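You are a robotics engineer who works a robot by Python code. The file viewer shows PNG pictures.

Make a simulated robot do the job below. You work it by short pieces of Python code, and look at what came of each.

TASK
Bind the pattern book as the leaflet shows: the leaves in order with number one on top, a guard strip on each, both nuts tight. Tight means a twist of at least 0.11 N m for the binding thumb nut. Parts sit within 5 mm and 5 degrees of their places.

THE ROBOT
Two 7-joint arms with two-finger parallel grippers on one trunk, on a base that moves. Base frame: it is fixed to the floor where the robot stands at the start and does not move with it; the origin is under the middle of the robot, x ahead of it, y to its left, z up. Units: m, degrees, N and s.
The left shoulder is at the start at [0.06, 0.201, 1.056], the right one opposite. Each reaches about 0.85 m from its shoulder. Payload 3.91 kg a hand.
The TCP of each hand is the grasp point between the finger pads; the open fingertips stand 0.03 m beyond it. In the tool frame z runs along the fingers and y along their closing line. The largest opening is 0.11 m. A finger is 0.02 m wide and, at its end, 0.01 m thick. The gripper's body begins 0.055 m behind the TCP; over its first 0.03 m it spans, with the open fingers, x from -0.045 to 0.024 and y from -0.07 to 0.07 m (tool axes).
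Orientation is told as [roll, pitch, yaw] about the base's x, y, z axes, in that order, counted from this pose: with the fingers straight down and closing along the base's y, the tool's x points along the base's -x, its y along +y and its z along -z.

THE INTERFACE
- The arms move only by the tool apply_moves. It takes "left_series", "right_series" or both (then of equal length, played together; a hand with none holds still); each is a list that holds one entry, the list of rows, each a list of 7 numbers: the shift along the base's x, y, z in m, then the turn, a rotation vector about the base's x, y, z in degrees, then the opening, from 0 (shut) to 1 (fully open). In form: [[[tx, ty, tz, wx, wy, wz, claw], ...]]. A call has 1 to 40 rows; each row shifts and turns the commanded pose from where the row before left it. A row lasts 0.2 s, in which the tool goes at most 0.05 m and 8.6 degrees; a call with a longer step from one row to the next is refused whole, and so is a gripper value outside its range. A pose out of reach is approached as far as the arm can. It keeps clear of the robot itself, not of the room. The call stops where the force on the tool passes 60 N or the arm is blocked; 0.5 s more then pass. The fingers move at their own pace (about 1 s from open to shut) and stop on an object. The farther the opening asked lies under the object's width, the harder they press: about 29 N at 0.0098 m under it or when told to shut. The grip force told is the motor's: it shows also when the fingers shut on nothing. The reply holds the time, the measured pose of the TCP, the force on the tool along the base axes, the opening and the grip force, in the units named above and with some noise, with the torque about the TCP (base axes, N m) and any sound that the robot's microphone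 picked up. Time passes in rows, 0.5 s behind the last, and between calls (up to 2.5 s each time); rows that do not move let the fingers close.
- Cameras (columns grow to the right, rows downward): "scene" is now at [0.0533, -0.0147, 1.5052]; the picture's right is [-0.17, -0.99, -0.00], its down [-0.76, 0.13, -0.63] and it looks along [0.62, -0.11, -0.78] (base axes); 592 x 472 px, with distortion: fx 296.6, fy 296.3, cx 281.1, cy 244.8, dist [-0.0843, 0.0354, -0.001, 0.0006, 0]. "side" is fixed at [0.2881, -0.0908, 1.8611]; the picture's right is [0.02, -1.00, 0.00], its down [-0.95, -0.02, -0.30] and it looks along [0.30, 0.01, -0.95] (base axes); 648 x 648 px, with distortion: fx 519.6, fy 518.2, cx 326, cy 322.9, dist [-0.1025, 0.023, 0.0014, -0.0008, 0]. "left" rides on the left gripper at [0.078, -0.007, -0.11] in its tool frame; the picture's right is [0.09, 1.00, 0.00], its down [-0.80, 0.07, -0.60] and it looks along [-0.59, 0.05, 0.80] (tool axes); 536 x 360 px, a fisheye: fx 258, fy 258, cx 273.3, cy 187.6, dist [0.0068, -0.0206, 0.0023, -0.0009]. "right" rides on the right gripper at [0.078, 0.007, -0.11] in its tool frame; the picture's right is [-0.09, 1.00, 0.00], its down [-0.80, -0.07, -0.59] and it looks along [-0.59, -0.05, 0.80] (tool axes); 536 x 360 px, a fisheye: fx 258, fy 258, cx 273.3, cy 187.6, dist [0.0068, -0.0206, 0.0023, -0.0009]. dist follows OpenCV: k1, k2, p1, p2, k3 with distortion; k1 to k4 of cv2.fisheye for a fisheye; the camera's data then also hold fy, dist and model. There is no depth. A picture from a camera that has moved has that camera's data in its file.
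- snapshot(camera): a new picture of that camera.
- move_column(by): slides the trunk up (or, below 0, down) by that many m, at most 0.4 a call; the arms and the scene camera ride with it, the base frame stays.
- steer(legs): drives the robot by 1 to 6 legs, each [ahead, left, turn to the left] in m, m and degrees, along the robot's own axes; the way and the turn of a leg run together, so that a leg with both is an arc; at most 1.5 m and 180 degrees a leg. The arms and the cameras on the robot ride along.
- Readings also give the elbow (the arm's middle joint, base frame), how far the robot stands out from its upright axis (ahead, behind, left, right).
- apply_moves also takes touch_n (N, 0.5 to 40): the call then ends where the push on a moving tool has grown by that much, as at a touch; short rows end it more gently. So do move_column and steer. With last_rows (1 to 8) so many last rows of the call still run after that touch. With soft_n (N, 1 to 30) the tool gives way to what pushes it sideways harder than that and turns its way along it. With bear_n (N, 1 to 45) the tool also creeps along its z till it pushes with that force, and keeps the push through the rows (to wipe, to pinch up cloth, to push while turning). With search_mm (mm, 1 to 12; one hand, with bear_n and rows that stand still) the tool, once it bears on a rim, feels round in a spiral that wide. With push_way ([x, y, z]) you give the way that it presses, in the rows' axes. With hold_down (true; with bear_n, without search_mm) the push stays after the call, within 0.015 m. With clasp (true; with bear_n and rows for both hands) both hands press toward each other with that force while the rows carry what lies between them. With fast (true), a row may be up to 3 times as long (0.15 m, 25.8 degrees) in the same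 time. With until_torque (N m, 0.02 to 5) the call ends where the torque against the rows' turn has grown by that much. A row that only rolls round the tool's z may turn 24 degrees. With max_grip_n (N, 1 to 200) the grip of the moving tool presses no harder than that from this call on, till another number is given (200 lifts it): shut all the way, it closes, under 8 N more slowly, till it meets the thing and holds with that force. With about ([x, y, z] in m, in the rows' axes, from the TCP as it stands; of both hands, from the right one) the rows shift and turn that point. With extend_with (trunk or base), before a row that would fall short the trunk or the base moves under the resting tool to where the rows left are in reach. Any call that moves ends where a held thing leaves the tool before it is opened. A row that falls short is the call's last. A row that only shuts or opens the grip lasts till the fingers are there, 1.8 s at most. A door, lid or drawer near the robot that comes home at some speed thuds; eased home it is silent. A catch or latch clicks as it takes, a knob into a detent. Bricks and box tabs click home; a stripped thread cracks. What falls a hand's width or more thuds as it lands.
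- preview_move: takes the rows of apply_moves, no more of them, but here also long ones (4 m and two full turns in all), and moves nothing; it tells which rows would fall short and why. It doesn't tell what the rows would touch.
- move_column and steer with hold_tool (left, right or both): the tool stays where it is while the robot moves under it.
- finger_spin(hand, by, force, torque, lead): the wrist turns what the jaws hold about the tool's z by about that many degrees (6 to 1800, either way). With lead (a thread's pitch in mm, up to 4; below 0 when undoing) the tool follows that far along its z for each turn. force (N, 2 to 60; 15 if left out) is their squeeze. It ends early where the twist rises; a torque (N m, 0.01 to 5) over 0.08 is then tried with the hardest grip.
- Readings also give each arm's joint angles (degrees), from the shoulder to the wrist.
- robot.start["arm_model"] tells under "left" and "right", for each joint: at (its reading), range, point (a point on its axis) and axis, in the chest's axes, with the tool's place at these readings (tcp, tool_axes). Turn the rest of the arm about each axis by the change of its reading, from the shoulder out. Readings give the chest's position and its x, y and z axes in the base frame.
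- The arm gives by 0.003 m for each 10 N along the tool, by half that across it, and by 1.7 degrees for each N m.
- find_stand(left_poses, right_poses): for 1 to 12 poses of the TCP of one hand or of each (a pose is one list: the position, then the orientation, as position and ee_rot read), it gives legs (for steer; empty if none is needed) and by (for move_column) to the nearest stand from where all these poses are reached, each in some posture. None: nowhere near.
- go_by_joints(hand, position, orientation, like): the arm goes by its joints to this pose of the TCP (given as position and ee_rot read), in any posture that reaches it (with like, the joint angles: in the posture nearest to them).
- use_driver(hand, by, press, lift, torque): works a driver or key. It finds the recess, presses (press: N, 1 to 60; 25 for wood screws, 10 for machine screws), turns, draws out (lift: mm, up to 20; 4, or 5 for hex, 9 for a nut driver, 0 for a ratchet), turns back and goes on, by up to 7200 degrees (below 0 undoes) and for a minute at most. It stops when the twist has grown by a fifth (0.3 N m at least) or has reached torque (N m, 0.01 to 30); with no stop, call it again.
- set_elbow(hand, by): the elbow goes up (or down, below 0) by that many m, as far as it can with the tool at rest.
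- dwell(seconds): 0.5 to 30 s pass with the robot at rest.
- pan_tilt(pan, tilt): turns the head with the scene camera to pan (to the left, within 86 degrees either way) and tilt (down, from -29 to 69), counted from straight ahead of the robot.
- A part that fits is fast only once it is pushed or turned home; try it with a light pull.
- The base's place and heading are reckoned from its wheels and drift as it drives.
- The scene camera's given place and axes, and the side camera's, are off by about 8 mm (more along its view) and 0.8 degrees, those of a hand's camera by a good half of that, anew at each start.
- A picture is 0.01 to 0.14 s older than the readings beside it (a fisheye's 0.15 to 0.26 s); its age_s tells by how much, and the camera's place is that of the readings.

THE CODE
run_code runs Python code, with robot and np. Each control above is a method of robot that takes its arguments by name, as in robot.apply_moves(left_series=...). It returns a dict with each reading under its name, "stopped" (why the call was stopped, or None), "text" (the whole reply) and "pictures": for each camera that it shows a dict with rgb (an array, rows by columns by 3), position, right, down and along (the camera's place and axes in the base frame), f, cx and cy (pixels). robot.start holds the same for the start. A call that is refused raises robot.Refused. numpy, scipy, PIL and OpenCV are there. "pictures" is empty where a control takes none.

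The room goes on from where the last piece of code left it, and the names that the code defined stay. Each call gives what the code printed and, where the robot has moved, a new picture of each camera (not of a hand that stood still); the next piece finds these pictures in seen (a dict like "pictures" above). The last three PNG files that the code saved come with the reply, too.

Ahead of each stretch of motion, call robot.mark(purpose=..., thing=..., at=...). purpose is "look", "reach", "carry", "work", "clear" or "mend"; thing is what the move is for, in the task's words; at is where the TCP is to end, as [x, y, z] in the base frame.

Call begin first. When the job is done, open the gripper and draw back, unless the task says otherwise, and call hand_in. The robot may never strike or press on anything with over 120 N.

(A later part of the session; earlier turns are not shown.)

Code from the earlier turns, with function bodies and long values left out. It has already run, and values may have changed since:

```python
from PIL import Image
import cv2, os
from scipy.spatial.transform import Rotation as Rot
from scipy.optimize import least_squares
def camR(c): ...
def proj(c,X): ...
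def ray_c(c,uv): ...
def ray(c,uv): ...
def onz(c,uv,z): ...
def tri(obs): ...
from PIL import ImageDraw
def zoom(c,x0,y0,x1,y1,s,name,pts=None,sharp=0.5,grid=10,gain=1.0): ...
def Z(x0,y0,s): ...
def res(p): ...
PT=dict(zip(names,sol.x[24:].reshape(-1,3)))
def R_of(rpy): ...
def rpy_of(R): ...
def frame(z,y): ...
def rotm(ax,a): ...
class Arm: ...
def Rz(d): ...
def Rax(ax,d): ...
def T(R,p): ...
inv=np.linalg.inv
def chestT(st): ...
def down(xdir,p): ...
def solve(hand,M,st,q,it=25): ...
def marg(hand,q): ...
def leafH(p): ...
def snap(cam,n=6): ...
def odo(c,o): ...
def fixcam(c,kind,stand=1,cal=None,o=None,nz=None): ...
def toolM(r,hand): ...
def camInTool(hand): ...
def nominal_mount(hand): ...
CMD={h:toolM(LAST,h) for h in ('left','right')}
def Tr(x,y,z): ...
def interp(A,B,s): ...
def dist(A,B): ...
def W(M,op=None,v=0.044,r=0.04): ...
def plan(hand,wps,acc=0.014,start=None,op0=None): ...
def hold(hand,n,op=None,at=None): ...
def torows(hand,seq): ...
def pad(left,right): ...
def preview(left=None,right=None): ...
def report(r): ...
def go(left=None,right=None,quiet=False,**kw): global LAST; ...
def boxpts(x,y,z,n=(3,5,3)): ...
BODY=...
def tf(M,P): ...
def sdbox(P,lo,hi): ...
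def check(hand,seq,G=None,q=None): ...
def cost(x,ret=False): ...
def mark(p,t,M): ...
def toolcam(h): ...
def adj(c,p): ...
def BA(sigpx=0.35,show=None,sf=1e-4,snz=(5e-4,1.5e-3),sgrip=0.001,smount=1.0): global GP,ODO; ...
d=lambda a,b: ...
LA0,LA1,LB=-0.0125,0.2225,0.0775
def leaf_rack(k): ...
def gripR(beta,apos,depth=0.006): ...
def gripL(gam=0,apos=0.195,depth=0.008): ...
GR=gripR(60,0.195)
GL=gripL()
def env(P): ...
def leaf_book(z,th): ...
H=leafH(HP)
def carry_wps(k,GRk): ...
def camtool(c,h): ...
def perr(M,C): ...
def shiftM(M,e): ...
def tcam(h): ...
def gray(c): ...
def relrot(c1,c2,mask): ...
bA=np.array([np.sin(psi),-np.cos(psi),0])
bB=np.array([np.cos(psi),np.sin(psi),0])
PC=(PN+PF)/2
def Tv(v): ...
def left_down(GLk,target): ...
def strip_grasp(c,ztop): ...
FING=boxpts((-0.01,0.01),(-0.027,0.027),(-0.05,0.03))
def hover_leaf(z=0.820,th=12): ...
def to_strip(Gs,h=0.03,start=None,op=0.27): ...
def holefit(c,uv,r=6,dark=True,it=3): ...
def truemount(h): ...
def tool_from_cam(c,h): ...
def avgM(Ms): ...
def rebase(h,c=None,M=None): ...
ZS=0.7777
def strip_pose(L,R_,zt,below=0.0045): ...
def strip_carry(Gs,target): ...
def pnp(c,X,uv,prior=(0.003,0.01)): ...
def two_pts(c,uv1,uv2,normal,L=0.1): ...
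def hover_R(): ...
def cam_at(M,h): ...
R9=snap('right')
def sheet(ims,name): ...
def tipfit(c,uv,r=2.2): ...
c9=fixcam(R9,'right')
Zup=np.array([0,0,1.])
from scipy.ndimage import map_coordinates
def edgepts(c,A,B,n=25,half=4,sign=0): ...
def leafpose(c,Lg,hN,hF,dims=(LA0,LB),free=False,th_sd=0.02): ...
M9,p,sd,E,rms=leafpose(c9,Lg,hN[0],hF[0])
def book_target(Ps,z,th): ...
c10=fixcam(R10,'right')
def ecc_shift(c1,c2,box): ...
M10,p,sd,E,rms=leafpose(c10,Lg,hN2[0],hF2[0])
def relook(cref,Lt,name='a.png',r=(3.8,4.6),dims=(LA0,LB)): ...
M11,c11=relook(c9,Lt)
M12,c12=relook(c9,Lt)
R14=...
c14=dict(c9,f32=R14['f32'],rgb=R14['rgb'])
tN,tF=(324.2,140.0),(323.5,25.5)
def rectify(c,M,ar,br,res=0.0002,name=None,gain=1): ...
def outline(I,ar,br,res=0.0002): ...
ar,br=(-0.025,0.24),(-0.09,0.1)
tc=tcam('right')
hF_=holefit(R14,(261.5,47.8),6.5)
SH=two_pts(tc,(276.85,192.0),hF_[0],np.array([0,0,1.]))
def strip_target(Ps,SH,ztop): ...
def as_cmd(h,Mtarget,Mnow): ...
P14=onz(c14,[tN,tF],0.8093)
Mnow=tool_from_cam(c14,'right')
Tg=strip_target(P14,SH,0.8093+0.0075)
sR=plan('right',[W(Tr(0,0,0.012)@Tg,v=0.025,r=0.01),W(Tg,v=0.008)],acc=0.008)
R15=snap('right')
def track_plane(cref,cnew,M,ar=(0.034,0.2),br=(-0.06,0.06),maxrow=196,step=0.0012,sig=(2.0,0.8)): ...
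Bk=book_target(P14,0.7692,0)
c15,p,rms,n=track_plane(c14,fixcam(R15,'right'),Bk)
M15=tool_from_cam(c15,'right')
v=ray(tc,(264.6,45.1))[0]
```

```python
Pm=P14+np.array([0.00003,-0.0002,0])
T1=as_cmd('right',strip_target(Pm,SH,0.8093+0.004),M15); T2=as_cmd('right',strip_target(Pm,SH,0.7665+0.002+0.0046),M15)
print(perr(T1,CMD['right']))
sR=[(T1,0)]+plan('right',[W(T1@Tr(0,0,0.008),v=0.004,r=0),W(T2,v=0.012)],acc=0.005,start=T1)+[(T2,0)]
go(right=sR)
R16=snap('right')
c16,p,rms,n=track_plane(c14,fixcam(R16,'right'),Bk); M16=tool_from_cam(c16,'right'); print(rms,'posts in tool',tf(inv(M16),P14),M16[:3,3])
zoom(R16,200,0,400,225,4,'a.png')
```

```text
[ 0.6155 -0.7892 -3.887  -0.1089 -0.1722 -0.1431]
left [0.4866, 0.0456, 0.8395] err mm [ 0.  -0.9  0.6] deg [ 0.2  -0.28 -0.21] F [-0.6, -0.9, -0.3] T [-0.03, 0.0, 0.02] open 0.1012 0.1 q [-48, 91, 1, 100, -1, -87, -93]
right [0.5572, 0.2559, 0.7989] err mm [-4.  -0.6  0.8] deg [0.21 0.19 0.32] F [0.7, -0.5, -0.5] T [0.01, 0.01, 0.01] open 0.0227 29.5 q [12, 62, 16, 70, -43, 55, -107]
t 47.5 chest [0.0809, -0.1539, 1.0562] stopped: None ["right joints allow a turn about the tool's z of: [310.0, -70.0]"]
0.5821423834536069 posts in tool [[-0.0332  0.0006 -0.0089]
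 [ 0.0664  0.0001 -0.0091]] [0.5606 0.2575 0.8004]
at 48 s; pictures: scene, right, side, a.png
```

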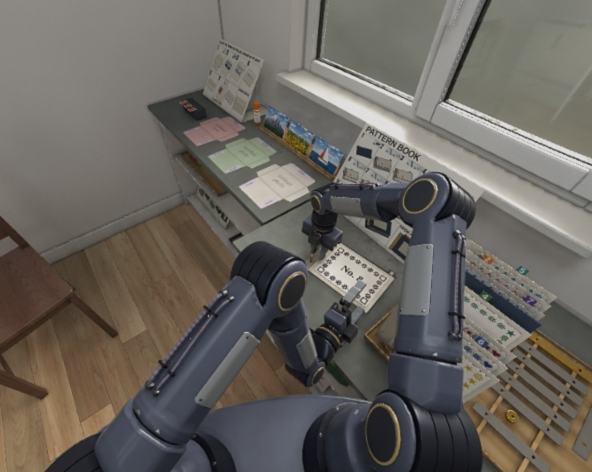

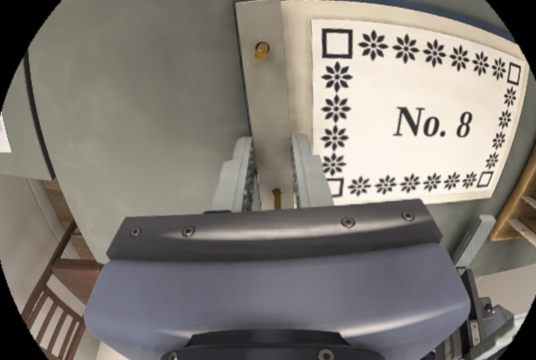

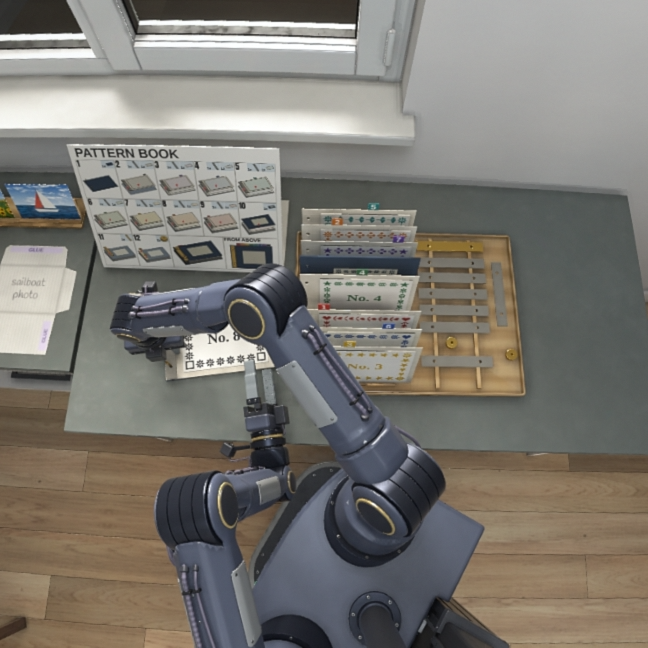

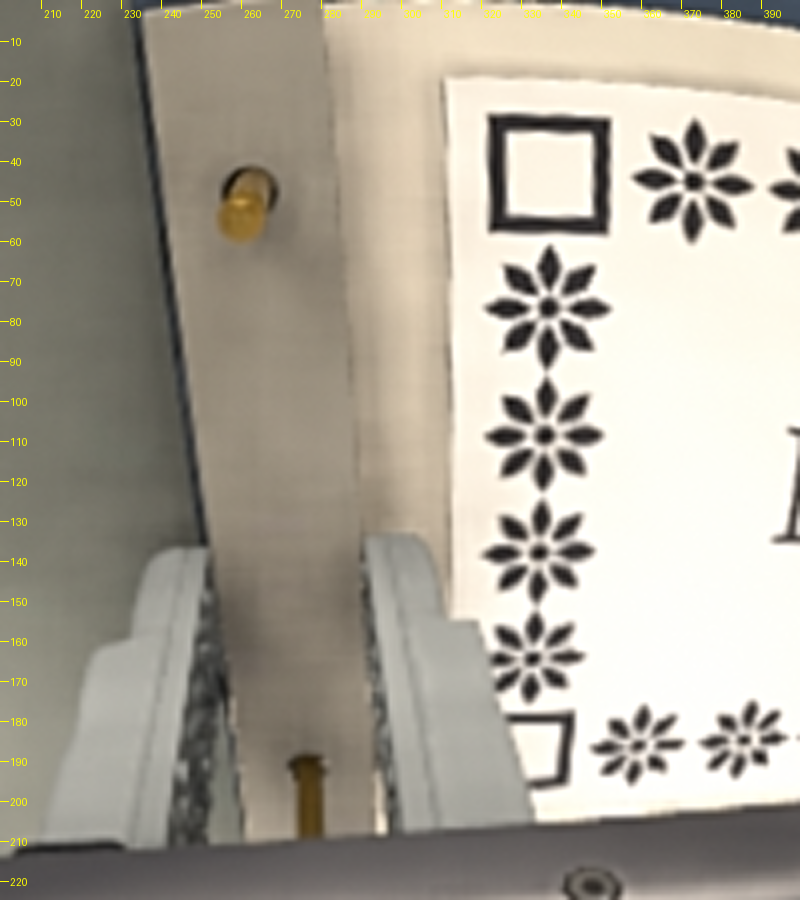

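```python
CMD['right']=shiftM(CMD['right'],[-2,-0.5,0.8,0.1,0.05,0.15])
CMD['left']=shiftM(CMD['left'],[0,-0.5,0,0.2,-0.1,-0.2])
RACK_D=np.array([0.0005,-0.0005,-0.0008])
def lr(k): return Tv(RACK_D)@leaf_rack(k)
def reach_leaf(k,GRk,start=None,op0=0.29):
    st=CMD['right'] if start is None else start; G=lr(k)@GRk; pre=G@Tr(0,0,-0.082)
    up1=Tr(0,0,0.05)@st; up2=st.copy(); up2[:3,3]=[st[0,3]+0.01,st[1,3]-0.03,0.99]
    up2=interp(up2,T(pre[:3,:3],up2[:3,3]),0.15)
    mid=interp(up2,pre,0.7); mid[2,3]=1.015
    return plan('right',[W(up1,op0,v=0.03,r=0.015),W(up2,0.22,r=0.07),W(mid,0.22,r=0.08),W(pre,0.22,r=0.018),W(G,0.22,v=0.018)],start=st,op0=op0)
def left_up(start=None):
    st=CMD['left'] if start is None else start; tgt=H@GL
    mid=interp(st,tgt,0.35); mid[:3,3]=[0.50,0.07,0.93]
    return plan('left',[W(mid,0.6,r=0.05),W(tgt,0.4)],start=st)
def carry_leaf(k,GRk,tilt=0,dn=0.0025):
    Lr=lr(k); G=Lr@GRk
    tl_=lambda h_,t_: Lr@Tr(0,h_-LB,0.002)@T(Rax([1,0,0],t_),[0,0,0])@Tr(0,LB,0)
    wp=[W(tl_(0.045,tilt*0.3)@GRk,0,v=0.03,r=0.02),W(tl_(0.1,tilt*0.8)@GRk,0,r=0.03),W(tl_(0.19,tilt)@Tr(0,0,0.006)@GRk,0,r=0.03),W(H@Tr(0,0.06,dn)@GRk,0,r=0.02),W(H@Tr(0,0,dn)@GRk,0,v=0.025)]
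    return plan('right',wp,start=G,op0=0)
def fingclear(seq): return np.array([env(tf(M,FING))[0] for M,_ in seq]).round(3)
sA=hold('right',1,0.29)+reach_leaf(6,GR); q,o=check('right',sA); print(fingclear(sA))
for tilt in (0,8):
    sB=carry_leaf(6,GR,tilt); q2,o=check('right',sB,GR,q); print(o[:,3].round(3),o[:,5].round(3))
    preview(right=sA[::-1][::2][::-1]+sB)
sLu=left_up(); check('left',sLu); print([env(tf(M,boxpts((-0.01,0.01),(-0.066,0.066),(-0.05,0.03)))).round(3).tolist() for M,_ in sLu])
print([round(M[1,3],2) for M,_ in sA])
```

```text
right 26 rows; body clearance rack/table/leaflet [0.012 0.091 0.162] leaf [9. 9. 9.] ik err 0.0 margin 16.0 q end [  78.   34.    5.   69.   18.   78. -107.]
[ 0.254  0.254  0.254  0.253  0.25   0.244  0.236  0.215  0.183  0.145  0.108  0.074  0.047  0.04   0.041  0.042  0.039  0.033  0.024  0.016  0.008 -0.01  -0.021 -0.034 -0.046 -0.05 ]
right 21 rows; body clearance rack/table/leaflet [0.013 0.175 0.141] leaf [-0.082  0.012  0.049] ik err 0.0 margin -1.0 q end [ 66.  25.  16.  88.  44.  81. -37.]
[-0.08  -0.081 -0.081 -0.082 -0.069 -0.042 -0.011  0.015  0.018  0.019  0.023  0.027  0.032  0.039  0.048  0.06   0.072  0.082  0.084  0.084  0.084] [0.049 0.054 0.061 0.068 0.077 0.087 0.099 0.111 0.117 0.125 0.132 0.129 0.121 0.107 0.093 0.079 0.07  0.072 0.085 0.096 0.1  ]
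every row is in reach
right 22 rows; body clearance rack/table/leaflet [0.013 0.176 0.141] leaf [-0.083  0.012  0.048] ik err 0.0 margin 7.0 q end [ 64.  25.  13.  88.  45.  81. -37.]
[-0.08  -0.082 -0.083 -0.082 -0.071 -0.044 -0.013  0.013  0.015  0.015  0.016  0.02   0.025  0.03   0.037  0.046  0.059  0.073  0.083  0.084  0.084  0.084] [0.048 0.054 0.061 0.068 0.077 0.086 0.099 0.11  0.115 0.123 0.13  0.137 0.134 0.125 0.111 0.095 0.081 0.071 0.072 0.085 0.097 0.1  ]
every row is in reach
left 10 rows; body clearance rack/table/leaflet [0.058 0.006 0.289] leaf [9. 9. 9.] ik err 0.0 margin 20.0 q end [-29.  83.   7.  76. -66. -75. -62.]
[[0.052, 0.015, 0.238], [0.058, 0.032, 0.246], [0.063, 0.06, 0.258], [0.065, 0.086, 0.266], [0.063, 0.103, 0.267], [0.058, 0.113, 0.262], [0.052, 0.124, 0.258], [0.048, 0.133, 0.254], [0.045, 0.138, 0.253], [0.044, 0.139, 0.252]]
[np.float64(0.26), np.float64(0.26), np.float64(0.26), np.float64(0.26), np.float64(0.25), np.float64(0.25), np.float64(0.24), np.float64(0.22), np.float64(0.18), np.float64(0.14), np.float64(0.1), np.float64(0.06), np.float64(0.02), np.float64(-0.02), np.float64(-0.06), np.float64(-0.1), np.float64(-0.13), np.float64(-0.17), np.float64(-0.21), np.float64(-0.25), np.float64(-0.27), np.float64(-0.26), np.float64(-0.25), np.float64(-0.24), np.float64(-0.24), np.float64(-0.23)]
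at 48 s; pictures: scene, side
```

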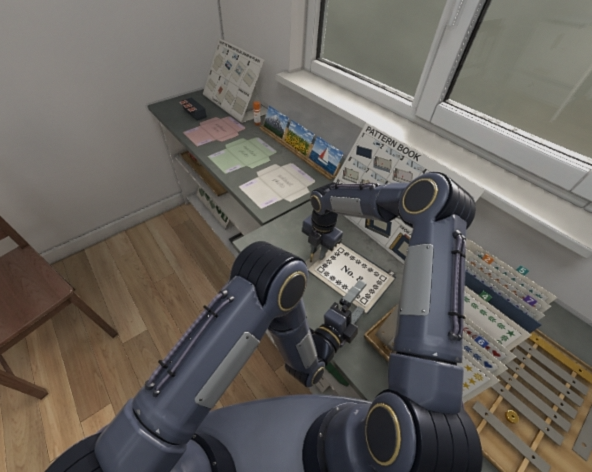

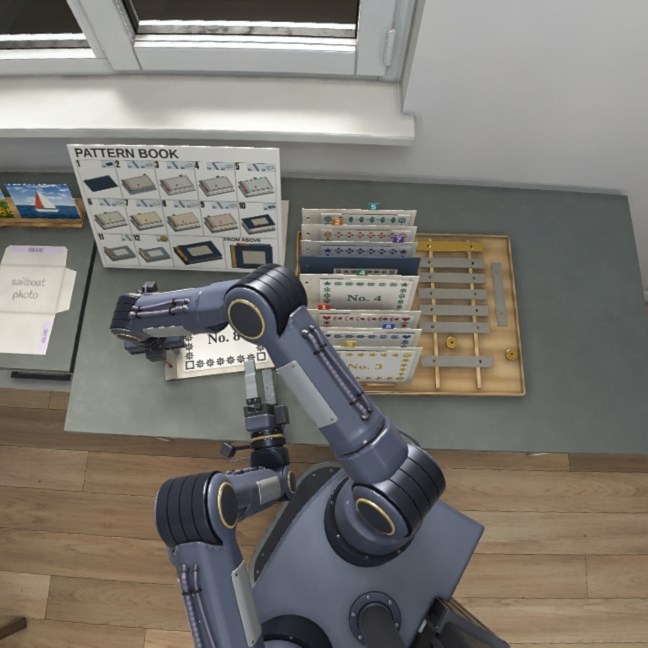

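```python
def stepA(k,name,GRk=None,prev='guard strip'):
    GRk=GR if GRk is None else GRk
    mark('clear',prev,CMD['right']); go(right=hold('right',1,0.29),quiet=True)
    sA=reach_leaf(k,GRk); sA=sA+hold('right',4,0,at=sA[-1][0])
    i0=next(i for i,(M,_) in enumerate(sA) if M[1,3]<-0.1); sL=hold('left',i0)+left_up()
    mark('reach',name,sA[-1][0]); r=go(right=sA,left=sL)
    return r
r=stepA(6,'leaf number 7')
Rk=snap('right',3); zoom(Rk,160,20,400,225,4,'a.png',gain=1.3)
Sk=snap('side'); zoom(Sk,150,288,290,390,8,'b.png')
```

```text
left [0.5529, 0.0652, 0.981] err mm [-1.2  0.9 -1.1] deg [0.06 0.15 0.37] F [-0.2, -0.3, 0.0] T [0.02, 0.0, 0.0] open 0.0444 0.1 q [-40, 83, -10, 77, -52, -86, -56]
right [0.7577, -0.2337, 0.9118] err mm [-0.2 -1.2 -1.8] deg [-0.16  0.5  -0.04] F [-2.6, -0.7, 2.3] T [0.02, 0.2, 0.03] open 0.0024 29.3 q [77, 34, 5, 69, 18, 78, -107]
t 55.0 chest [0.0812, -0.1554, 1.0562] stopped: None ['left_mean force: [-0.21, 0.0, -0.14]', 'right_mean force: [-2.56, -0.09, 0.84]', "left joints allow a turn about the tool's z of: [150.0, -230.0]", "right joints allow a turn about the tool's z of: [300.0, -70.0]"]
at 55 s; pictures: scene, right, left, side, a.png, b.png
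```

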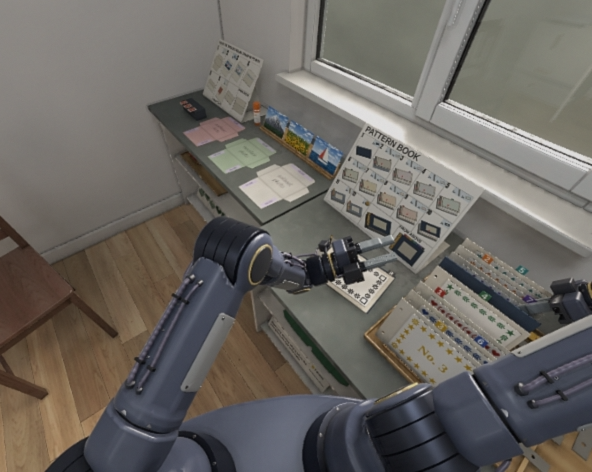

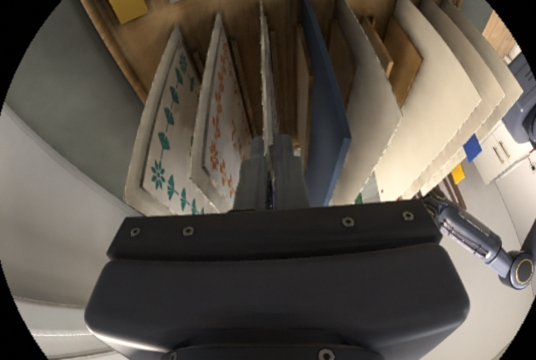

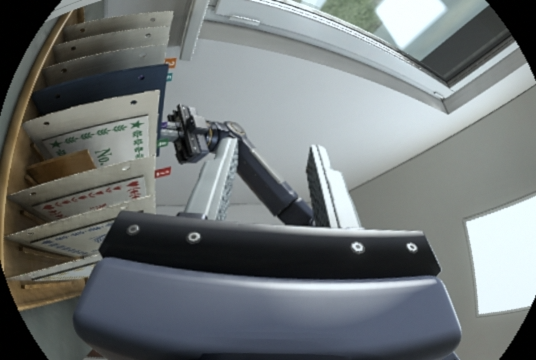

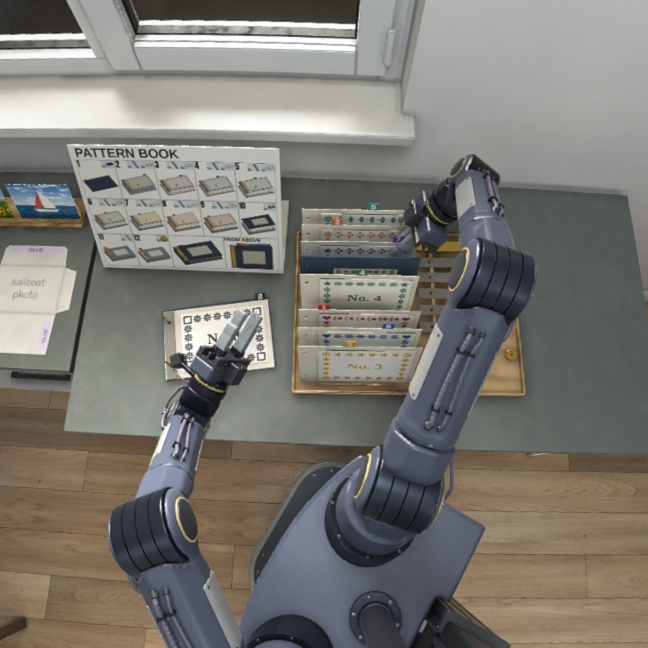

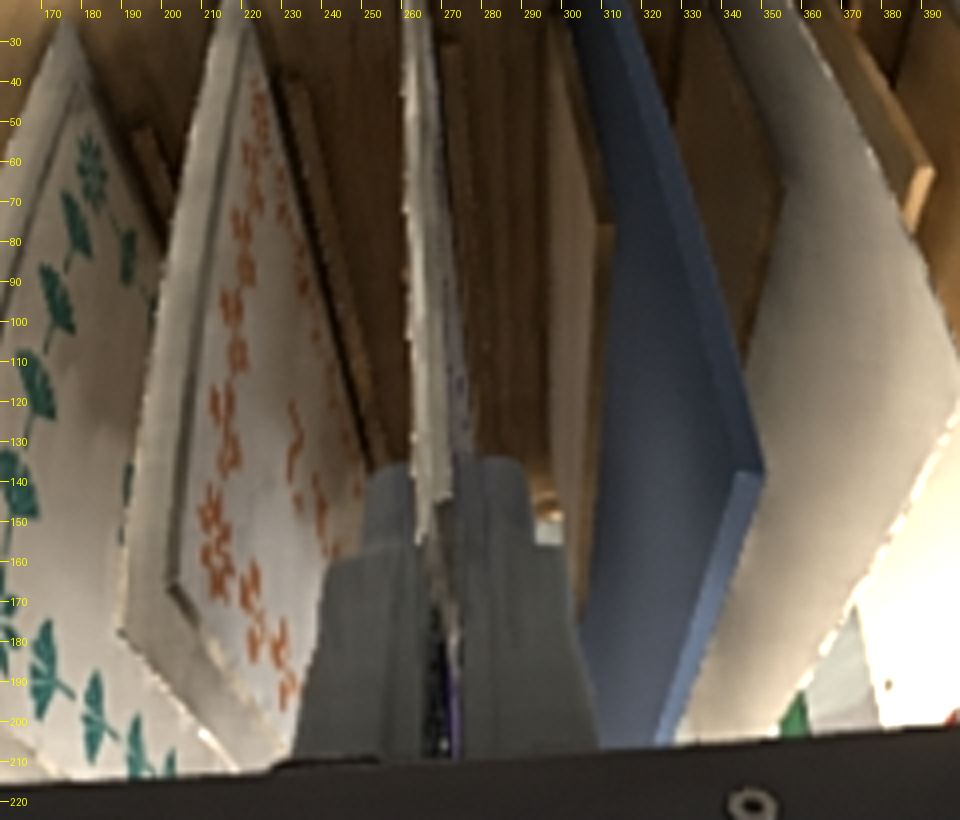

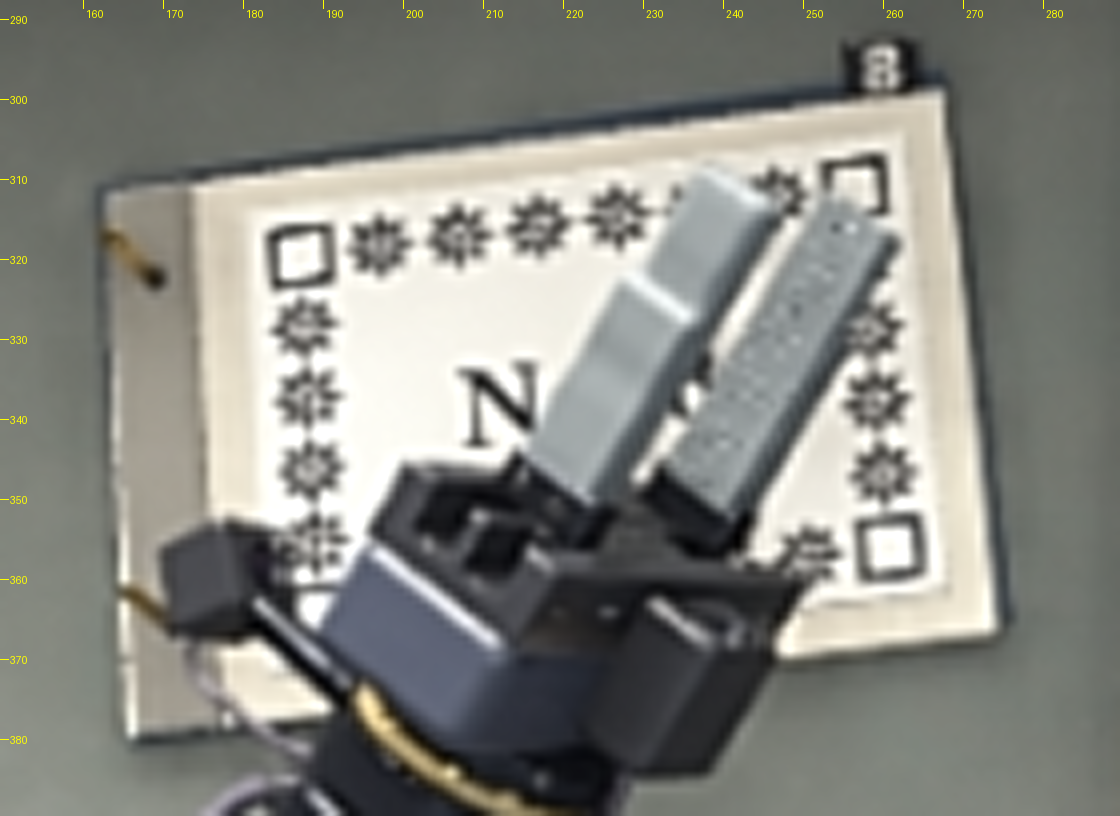

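```python
def stepB(k,name,GRk=None,tilt=0,dn=0.0015):
    GRk=GR if GRk is None else GRk
    sB=carry_leaf(k,GRk,tilt,dn); p_=robot.preview_move(right_series=[torows('right',sB)])
    if 'every row' not in p_['text']: print(p_['text']); return None
    sL=hold('left',len(sB))+hold('left',4,0)
    mark('carry',name,sB[-1][0]); return go(right=sB,left=sL)
def carry_leaf(k,GRk,tilt=0,dn=0.0015):
    Lr=lr(k); G=Lr@GRk
    tl_=lambda h_,t_: Lr@Tr(0,h_-LB,0.002)@T(Rax([1,0,0],t_),[0,0,0])@Tr(0,LB,0)
    wp=[W(tl_(0.045,tilt*0.3)@GRk,0,v=0.03,r=0.02),W(tl_(0.1,tilt*0.8)@GRk,0,r=0.03),W(tl_(0.197,tilt)@Tr(0,0,0.006)@GRk,0,r=0.03),W(H@Tr(0,0.06,dn)@GRk,0,r=0.02),W(H@Tr(0,0,dn)@GRk,0,v=0.025)]
    return plan('right',wp,start=G,op0=0)
r=stepB(6,'leaf number 7',tilt=4)
Sk=snap('side',3); zoom(Sk,140,180,400,400,4,'a.png')
```

```text
left [0.5532, 0.0655, 0.9809] err mm [-0.9  1.2 -1.2] deg [-0.37 -0.27  0.28] F [0.1, -0.5, 0.6] T [-0.06, -0.11, 0.01] open 0.0026 28.8 q [-40, 83, -9, 76, -52, -87, -56]
right [0.6674, -0.0038, 1.0336] err mm [-0.4 -0.8 -0.2] deg [-0.46  0.14  0.26] F [-0.1, 0.4, -0.5] T [0.01, 0.06, 0.01] open 0.0024 29.2 q [60, 24, 7, 88, 47, 83, -38]
t 61.1 chest [0.0814, -0.155, 1.0562] stopped: None ['left_mean force: [0.21, -0.03, 0.46]', 'right_mean force: [-0.17, 0.26, -0.51]', "left joints allow a turn about the tool's z of: [150.0, -230.0]", "right joints allow a turn about the tool's z of: [220.0, -140.0]"]
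at 61 s; pictures: scene, right, left, side, a.png
```

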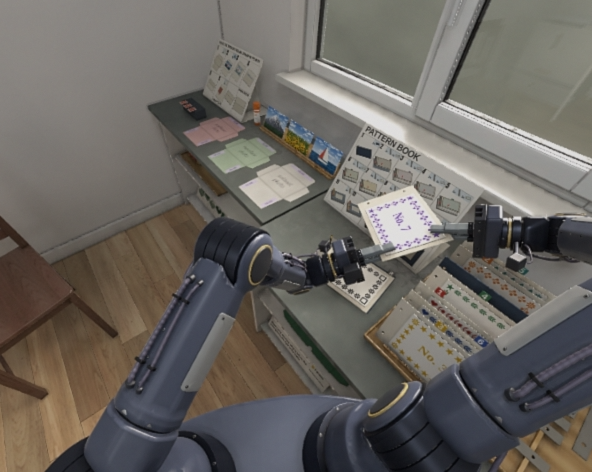

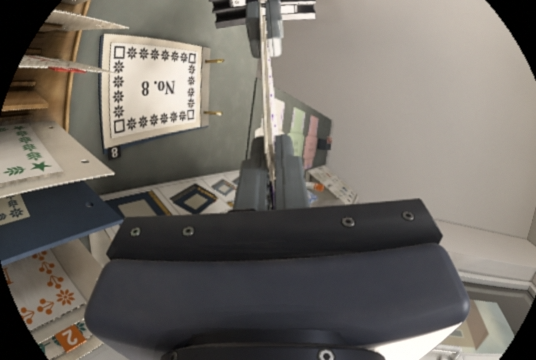

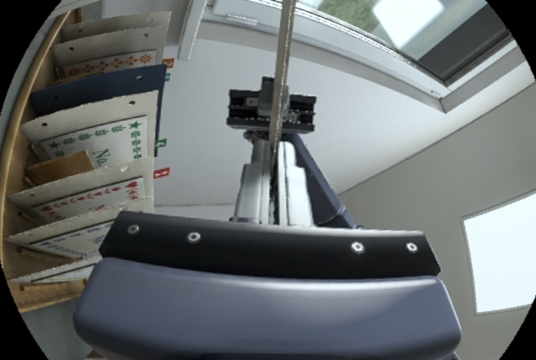

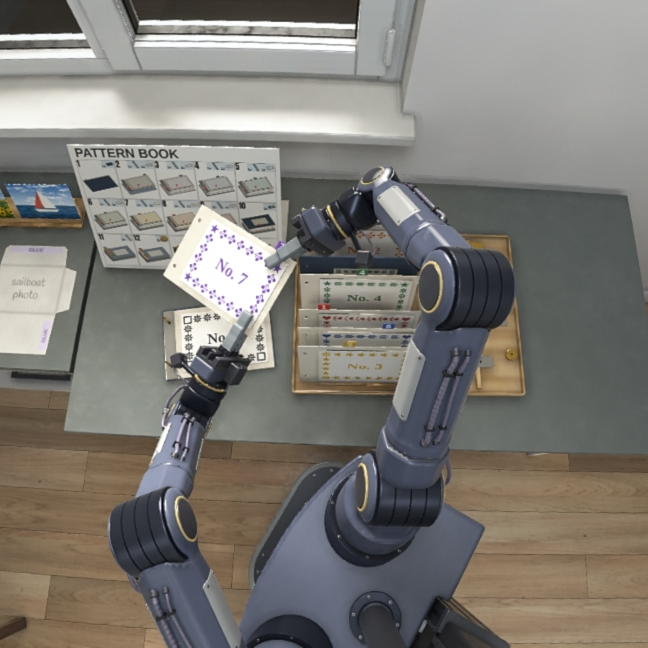

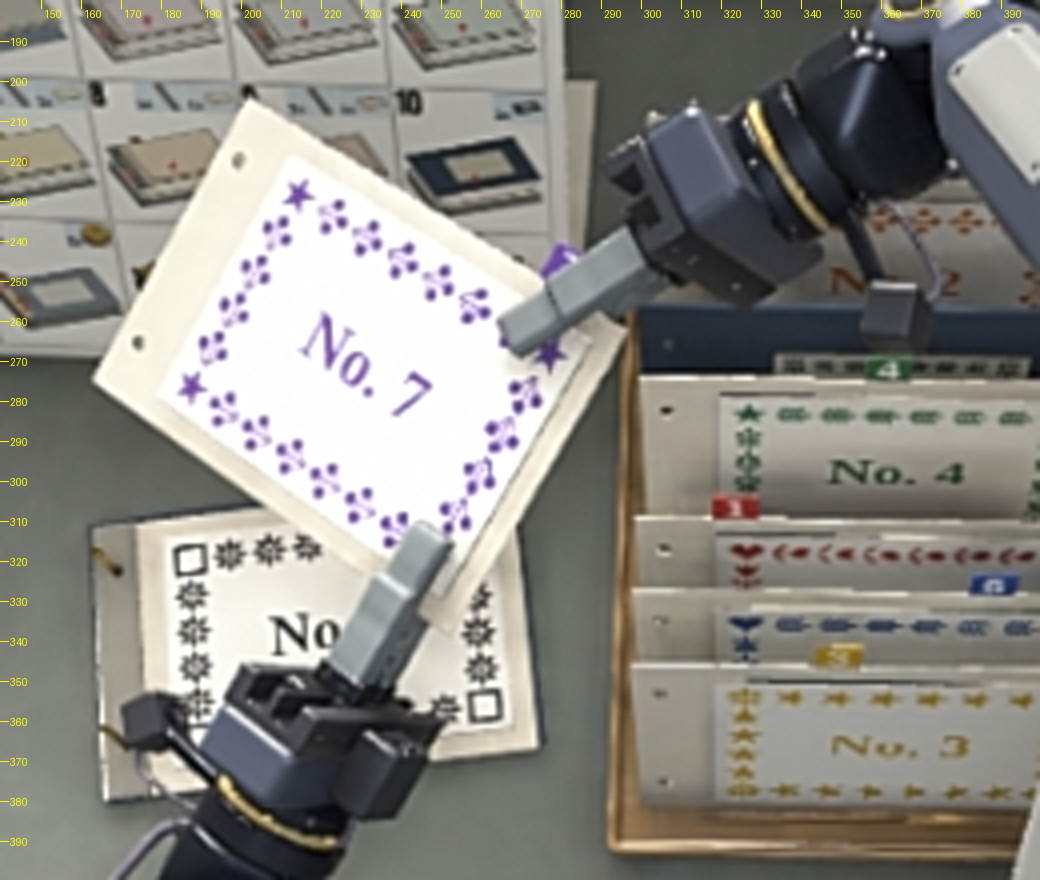

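```python
def set_book(Ps):
    global PC,bA,bB
    PC=Ps.mean(0); bB=(Ps[1]-Ps[0])*[1,1,0]; bB/=np.linalg.norm(bB); bA=np.cross(bB,Zup)
set_book(P14); ZTIP=0.8093
def hover_leaf(z=0.8195,th=11.6): return Tv(bA*0.018-bB*0.005)@leaf_book(z,th)
def stepC(sL_,sR_,name='guard strip',zt=ZS,GLk=None,h=0.03,Gs=None):
    Gs=strip_pose(PT[sL_],PT[sR_],zt) if Gs is None else Gs
    sR=hold('right',2,0.24)+to_strip(Gs,h); sL=hold('left',5)+left_down(GL,hover_leaf()@(GL if GLk is None else GLk))
    fc=min(env(tf(M,FING))[0] for M,_ in sR); bc=min(env(tf(M,BODY))[0] for M,_ in sR)
    l_,r_=pad(sL,sR); p_=robot.preview_move(left_series=[torows('left',l_)],right_series=[torows('right',r_)])
    if 'every row' not in p_['text'] or fc<0.02 or bc<0.015: print(p_['text'],fc,bc); return None
    mark('reach',name,sR[-1][0]); return go(left=sL,right=sR)
def measure_strip(pL,pR,zt,rr=(4.1,5.6)):
    c=fixcam(snap('right'),'right'); pr=proj(c,[pL,pR])
    hl=holefit(c,pr[0],rr[0],it=5); hr=holefit(c,pr[1],rr[1],it=5); Hs=two_pts(c,hl[0],hr[0],Zup)
    print('holes',Hs.round(4).tolist(),'moved mm',((Hs-[pL,pR])*1000).round(1).tolist(),'r',round(hl[1],2),round(hr[1],2),round(hl[2],2),round(hr[2],2))
    zoom(c,160,0,380,225,4,'a.png',pts=[hl[0],hr[0]])
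    return Hs,tool_from_cam(c,'right')
r=stepC('s1L','s1R')
if r: Hs,Mn=measure_strip(PT['s1L'],PT['s1R'],ZS); print(perr(Mn,CMD['right']))
```

```text
left [0.5398, 0.0406, 0.8603] err mm [-0.1 -0.6  1.3] deg [ 0.2   0.03 -0.3 ] F [-0.5, -0.1, 0.6] T [-0.06, 0.0, 0.02] open 0.0026 29.0 q [-53, 89, -2, 92, 3, -76, -90]
right [0.5508, -0.355, 0.8318] err mm [-0.6 -1.5 -1.4] deg [-0.3  -0.   -0.37] F [-0.3, 0.9, -0.3] T [0.02, 0.01, -0.01] open 0.0297 0.1 q [83, 16, -10, 124, 9, 20, -129]
t 66.6 chest [0.08, -0.1556, 1.0558] stopped: None ["left joints allow a turn about the tool's z of: [80.0, -330.0]", "right joints allow a turn about the tool's z of: [350.0, -80.0]"]
holes [[0.5493, -0.3186, 0.7783], [0.5505, -0.4186, 0.7783]] moved mm [[-1.5, -1.4, 0.5], [-1.7, -0.6, 0.6]] r 4.01 5.72 0.16 0.07
[-0.3397 -0.4753 -0.8576 -0.1888  0.0156 -0.2943]
at 67 s; pictures: scene, right, left, side, a.png
```

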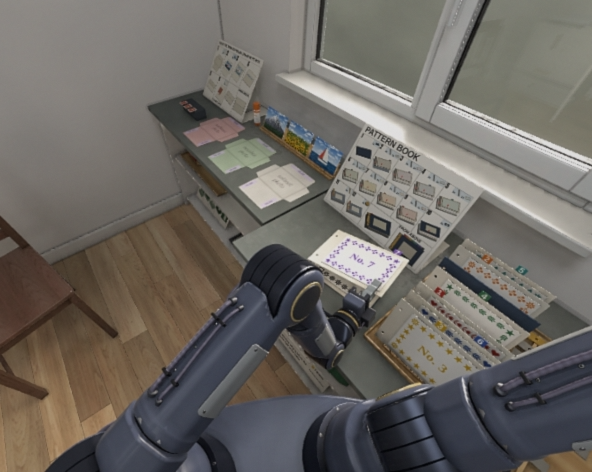

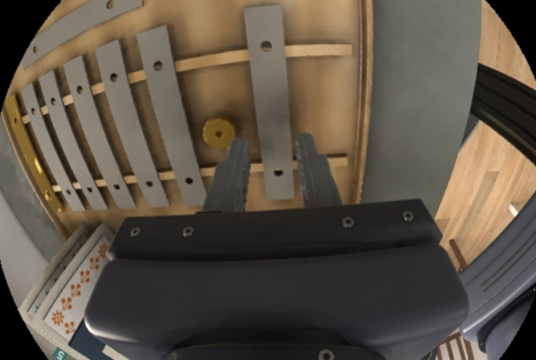

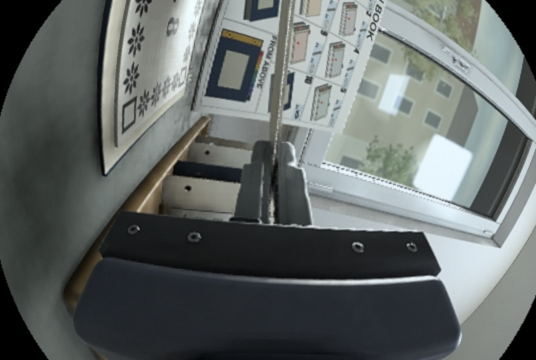

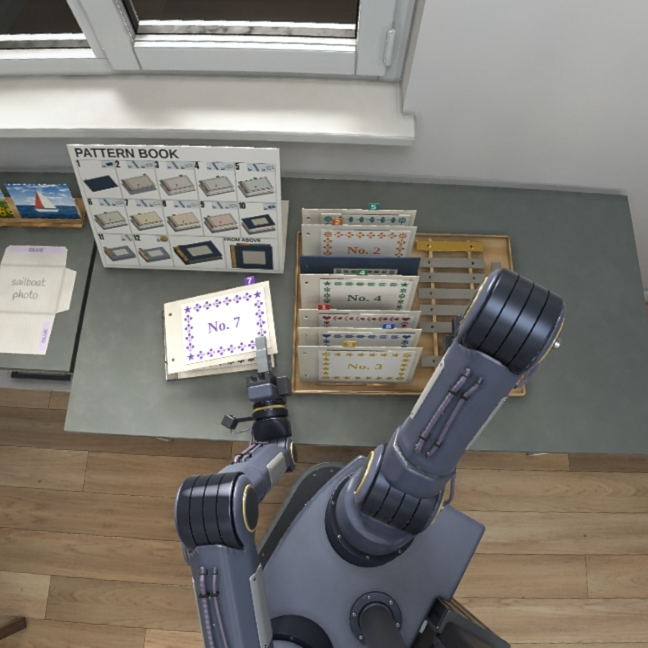

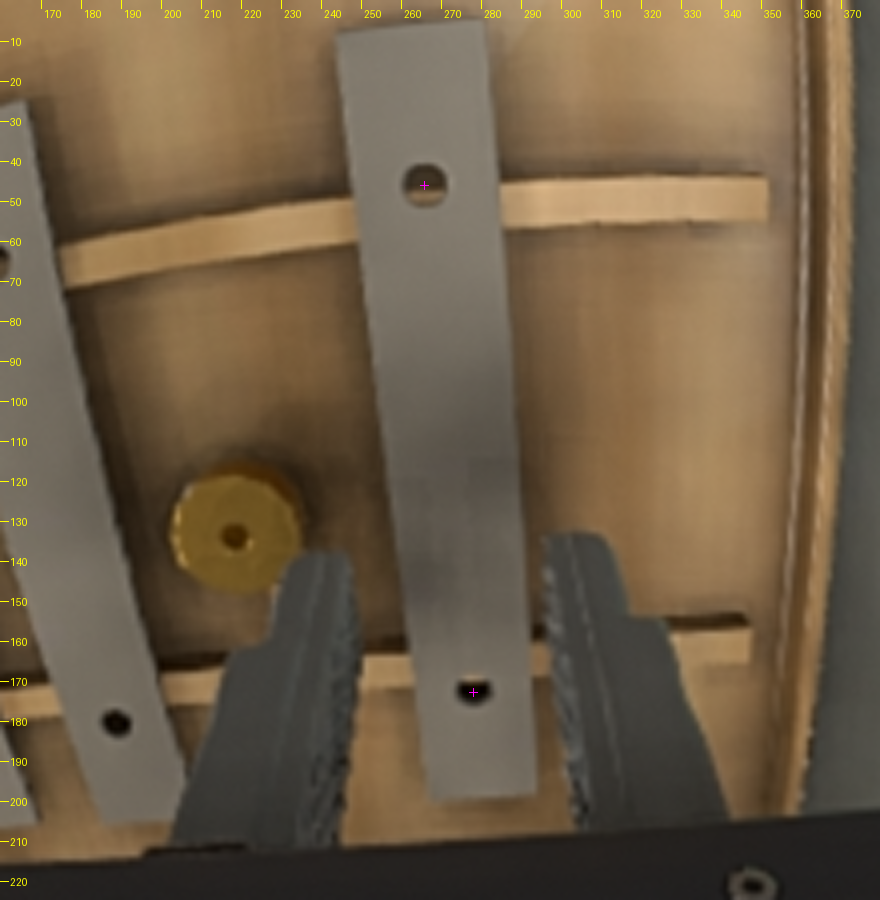

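```python
def grab_strip(Hs,Mn,name='guard strip',below=0.0045,op=0.27):
    Gs=as_cmd('right',strip_pose(Hs[0],Hs[1],Hs[0,2],below),Mn)
    mark('reach',name,Gs); s=plan('right',[W(interp(CMD['right'],Gs,0.3)@Tr(0,0,0),op,v=0.012,r=0),W(Gs,op,v=0.012)],acc=0.006)
    # do the sideways part early
    mid=Gs.copy(); mid[2,3]=Gs[2,3]+0.012
    s=plan('right',[W(mid,op,v=0.012,r=0.004),W(Gs,op,v=0.01)],acc=0.006)
    r=go(right=s+hold('right',1,0,at=Gs)); return r
def inhand_strip(c=None,guess=((276.8,192),(261.7,47.6))):
    c=snap('right') if c is None else c
    hn=holefit(c,guess[0],4.5,it=5); hf=holefit(c,guess[1],6.7,it=5); SH=two_pts(tcam('right'),hn[0],hf[0],Zup)
    print('in hand',SH.round(4).tolist(),hn,hf); return SH,hn[0],hf[0]
def stepD(name='guard strip'):
    sR=strip_carry(CMD['right'],hover_R()); p_=robot.preview_move(right_series=[torows('right',sR)])
    if 'every row' not in p_['text']: print(p_['text']); return None
    mark('carry',name,sR[-1][0]); return go(right=sR+[sR[-1]])
def yel(c): return (c['f32'][:,:,0]-c['f32'][:,:,2]).astype(np.float32)
def find_tips(c,ref=None):
    ref=ref or (R9,[(324.35,139.3),(322.85,23.95)]); out=[]
    for t0,pr in zip(ref[1],proj(c,[PC-bB*0.05,PC+bB*0.05])):
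        g=np.arange(-4,4.01,0.5); X,Y=np.meshgrid(g,g); m=np.hypot(X,Y)<=4; X=X[m];Y=Y[m]
        I0=map_coordinates(yel(ref[0]),[t0[1]+Y,t0[0]+X],order=3); I0=(I0-I0.mean())/I0.std(); y_=yel(c); best=(-9,)
        from scipy.ndimage import spline_filter
        ys=spline_filter(y_); ctr=pr
        for span,st in ((6,0.5),(0.6,0.1)):
            for du in np.arange(-span,span+.01,st):
                for dv in np.arange(-span,span+.01,st):
                    I=map_coordinates(ys,[ctr[1]+dv+Y,ctr[0]+du+X],order=3,prefilter=False); sc_=((I-I.mean())*I0).mean()/(I.std()+3)
                    if sc_>best[0]: best=(sc_,ctr+[du,dv])
            ctr=best[1]
        out.append(best[1])
    return out
def look_hover(Lguess,dims=(LA0,LB),rr=(3.8,4.6)):
    c=fixcam(snap('right'),'right'); tips=find_tips(c); pr=proj(c,tf(Lguess,[[0,-0.05,0],[0,0.05,0]]))
    # find the dark holes near the guess
    g=cv2.GaussianBlur(c['f32'].mean(2).astype(np.float32),(0,0),2.0)-cv2.GaussianBlur(c['f32'].mean(2).astype(np.float32),(0,0),5.0); hs=[]
    for p,r_ in zip(pr,rr):
        u,v=int(p[0]),int(p[1]); w=np.abs(g[v-7:v+8,u-5:u+8]); j,i=np.unravel_index(np.argmax(w),w.shape); hs.append(holefit(c,(u-5+i,v-7+j),r_,it=4))
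    Lg=Lguess.copy(); Lg[:3,3]=two_pts(c,hs[0][0],hs[1][0],Zup).mean(0)
    M,p,sd,E,rms=leafpose(c,Lg,hs[0][0],hs[1][0],dims); Ps=two_pts(c,tips[0],tips[1],Zup)
    print('tips',np.round(tips,2).tolist(),Ps.round(4).tolist()); print('holes',tf(M,[[0,-0.05,0],[0,0.05,0]]).round(4).tolist(),'tilt',np.degrees(np.arcsin(M[2,:2])).round(2),'rms',round(rms,2),'r',round(hs[0][1],2),round(hs[1][1],2))
    sheet([zoom(c,t[0]-14,t[1]-16,t[0]+42,t[1]+22,11,None,grid=5,sharp=0,pts=[t,h_[0]]) for t,h_ in zip(tips[::-1],hs[::-1])],'a.png')
    return c,Ps,M,tips
r=grab_strip(Hs,Mn)
if 0.02<r['right_opening']<0.025:
    SH,hn_,hf_=inhand_strip()
    r=stepD()
    cH,Ps,ML,tips=look_hover(hover_leaf())
```

```text
left [0.5399, 0.0405, 0.8603] err mm [-0.  -0.7  1.3] deg [ 0.2   0.03 -0.3 ] F [0.2, 0.6, -0.5] T [-0.02, -0.01, 0.0] open 0.0026 29.3 q [-53, 89, -2, 92, 3, -76, -90]
right [0.5486, -0.3536, 0.8049] err mm [-1.5  0.5  0.2] deg [-0.09 -0.08 -0.18] F [0.4, -0.2, 1.1] T [0.02, -0.01, 0.01] open 0.0229 28.6 q [86, 21, -6, 124, 11, 16, -131]
t 68.7 chest [0.0801, -0.1557, 1.0558] stopped: None ["right joints allow a turn about the tool's z of: [360.0, -100.0]"]
in hand [[-0.0349, 0.0001, 0.0264], [0.0651, -0.0003, 0.0264]] (array([276.5304, 192.6997]), np.float64(4.286463902131846), np.float64(0.15455717494748333)) (array([261.8361,  49.4204]), np.float64(6.612150058969484), np.float64(0.07584767642706741))
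left [0.5403, 0.0402, 0.8602] err mm [ 0.4 -1.   1.2] deg [ 0.18  0.13 -0.32] F [-0.5, -1.1, -0.2] T [-0.1, -0.01, 0.02] open 0.0026 29.1 q [-53, 89, -1, 92, 3, -76, -90]
right [0.5442, 0.2989, 0.8916] err mm [-0.4 -1.   0.1] deg [ 0.3   0.05 -0.1 ] F [-0.3, 0.4, -1.2] T [-0.01, -0.03, 0.01] open 0.0229 28.8 q [14, 62, 35, 61, -53, 74, -103]
t 74.3 chest [0.0806, -0.1533, 1.0542] stopped: None ["right joints allow a turn about the tool's z of: [310.0, -70.0]"]
tips [[325.42, 144.21], [324.12, 30.41]] [[0.5276, 0.2515, 0.8076], [0.626, 0.2689, 0.8076]]
holes [[0.5303, 0.2331, 0.8188], [0.6289, 0.25, 0.8166]] tilt [11.4 -1.3] rms 1.47 r 3.97 4.72
at 74 s; pictures: scene, right, side, a.png
```

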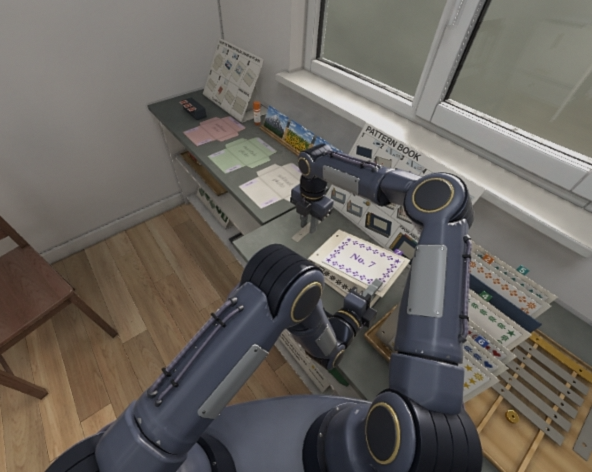

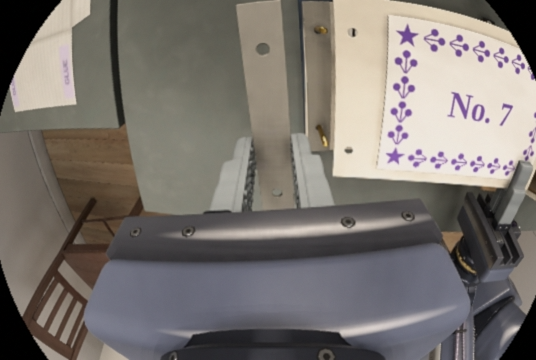

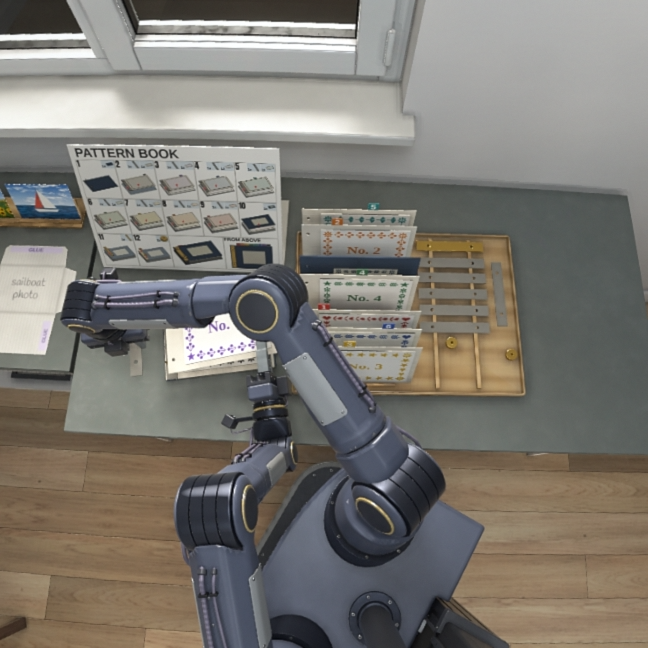

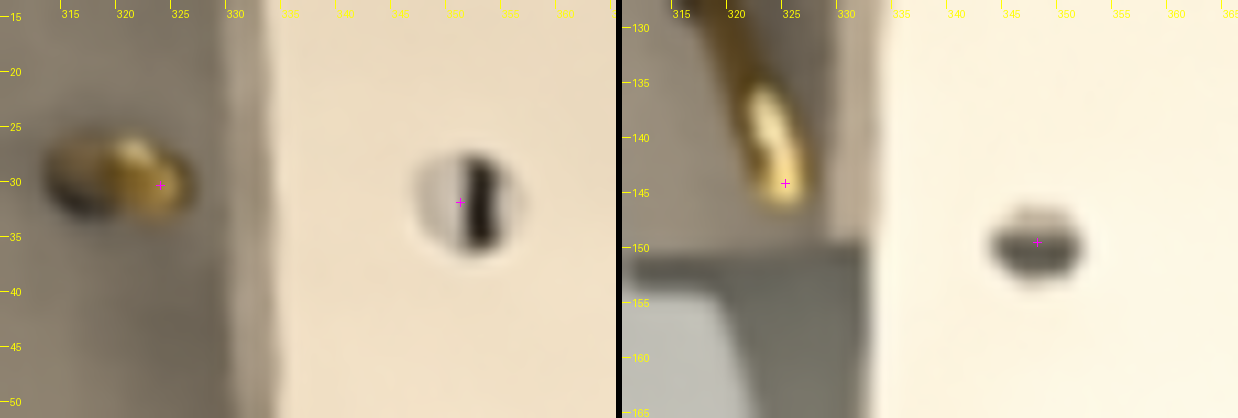

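```python
def leaf_by_edges(c,Lg,dims=(-0.0132,0.0782),holes=None,hs=0.4,hide_spine_rows=False):
    M=Lg
    for half in (5,2):
        E=[edgepts(c,*tf(M,[A,B]),n=40,half=half,sign=sg_) for A,B,sg_ in (([dims[0],-0.072,0],[dims[0],0.07,0],SG[0]),([-0.008,-dims[1],0],[0.13,-dims[1],0],SG[1]),([0.03,dims[1],0],[0.135,dims[1],0],SG[2]))]
        # drop points on the right hand's own finger
        E=[e[~((e[:,0]<np.interp(e[:,1],[128,132,153,154,210],[280,309,312,323,336]))&(e[:,1]>128))] if len(e) else e for e in E]
        M0=M
        def M_(p): return M0@T(Rot.from_rotvec(p[3:6]).as_matrix(),p[:3])
        def f(p):
            M=M_(p); Mi=inv(M); o=tf(Mi,c['position'])[0]; out=[]
            if holes is not None: out.append(((proj(c,tf(M,[[0,-0.05,0],[0,0.05,0]]))-holes)/hs).ravel())
            for k,e in enumerate(E):
                if len(e)==0: continue
                v=ray(c,e)@Mi[:3,:3].T; X=o+v*(-o[2]/v[:,2])[:,None]
                out.append([X[:,0]-dims[0],X[:,1]+dims[1],X[:,1]-dims[1]][k]/0.0003)
            out.append((np.arcsin(M[2,:2])-np.arcsin(Lg[2,:2]))/0.005); return np.concatenate(out)
        s=least_squares(f,np.zeros(6),x_scale=1e-3,loss='cauchy'); M=M_(s.x)
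    return M,E,np.median(np.abs(s.fun))
SG=(1,-1,1)
def circ(M,r=0.0035,n=10): return np.concatenate([tf(M,np.c_[r*np.cos(t),s*0.05+r*np.sin(t),0*t]) for s in (-1,1) for t in [np.linspace(0,2*np.pi,n,endpoint=False)]])
for c_,M_0 in ((c9,M9),(c10,M10),(c11,M11),(c12,M12),(cH,ML)):
    Lg=book_target(tf(M_0,[[0,-0.05,0],[0,0.05,0]]),M_0[2,3],11.6)
    M,E,md=leaf_by_edges(c_,Lg); print(((tf(M,[[0,-0.05,0],[0,0.05,0]])-tf(M_0,[[0,-0.05,0],[0,0.05,0]]))*1000).round(2).tolist(),np.degrees(np.arcsin(M[2,:2])).round(2),round(md,2),[len(e) for e in E])
ML=M
zoom(cH,300,0,536,200,5,'b.png',pts=np.concatenate(E))
sheet([zoom(cH,t[0]-14,t[1]-16,t[0]+42,t[1]+22,11,None,grid=5,sharp=0,pts=proj(cH,circ(ML))) for t in tips[::-1]],'a.png')
```

```text
[[-0.05, 0.08, 0.24], [-0.07, 0.23, 0.95]] [11.84 -0.01] 0.36 [40, 40, 36]
[[0.33, 0.4, 0.92], [0.38, 0.13, 0.6]] [10.98 -0.04] 0.34 [30, 36, 16]
[[0.16, 0.48, 0.59], [0.18, 0.38, 1.56]] [11.39 -0.04] 0.32 [30, 36, 15]
[[-0.24, -0.25, -1.33], [-0.23, -0.29, -2.3]] [11.66  0.  ] 0.37 [34, 37, 19]
[[-0.15, -0.18, 0.53], [-0.19, 0.2, 2.79]] [11.34 -0.  ] 0.47 [40, 40, 33]
at 74 s; pictures: b.png, a.png
```

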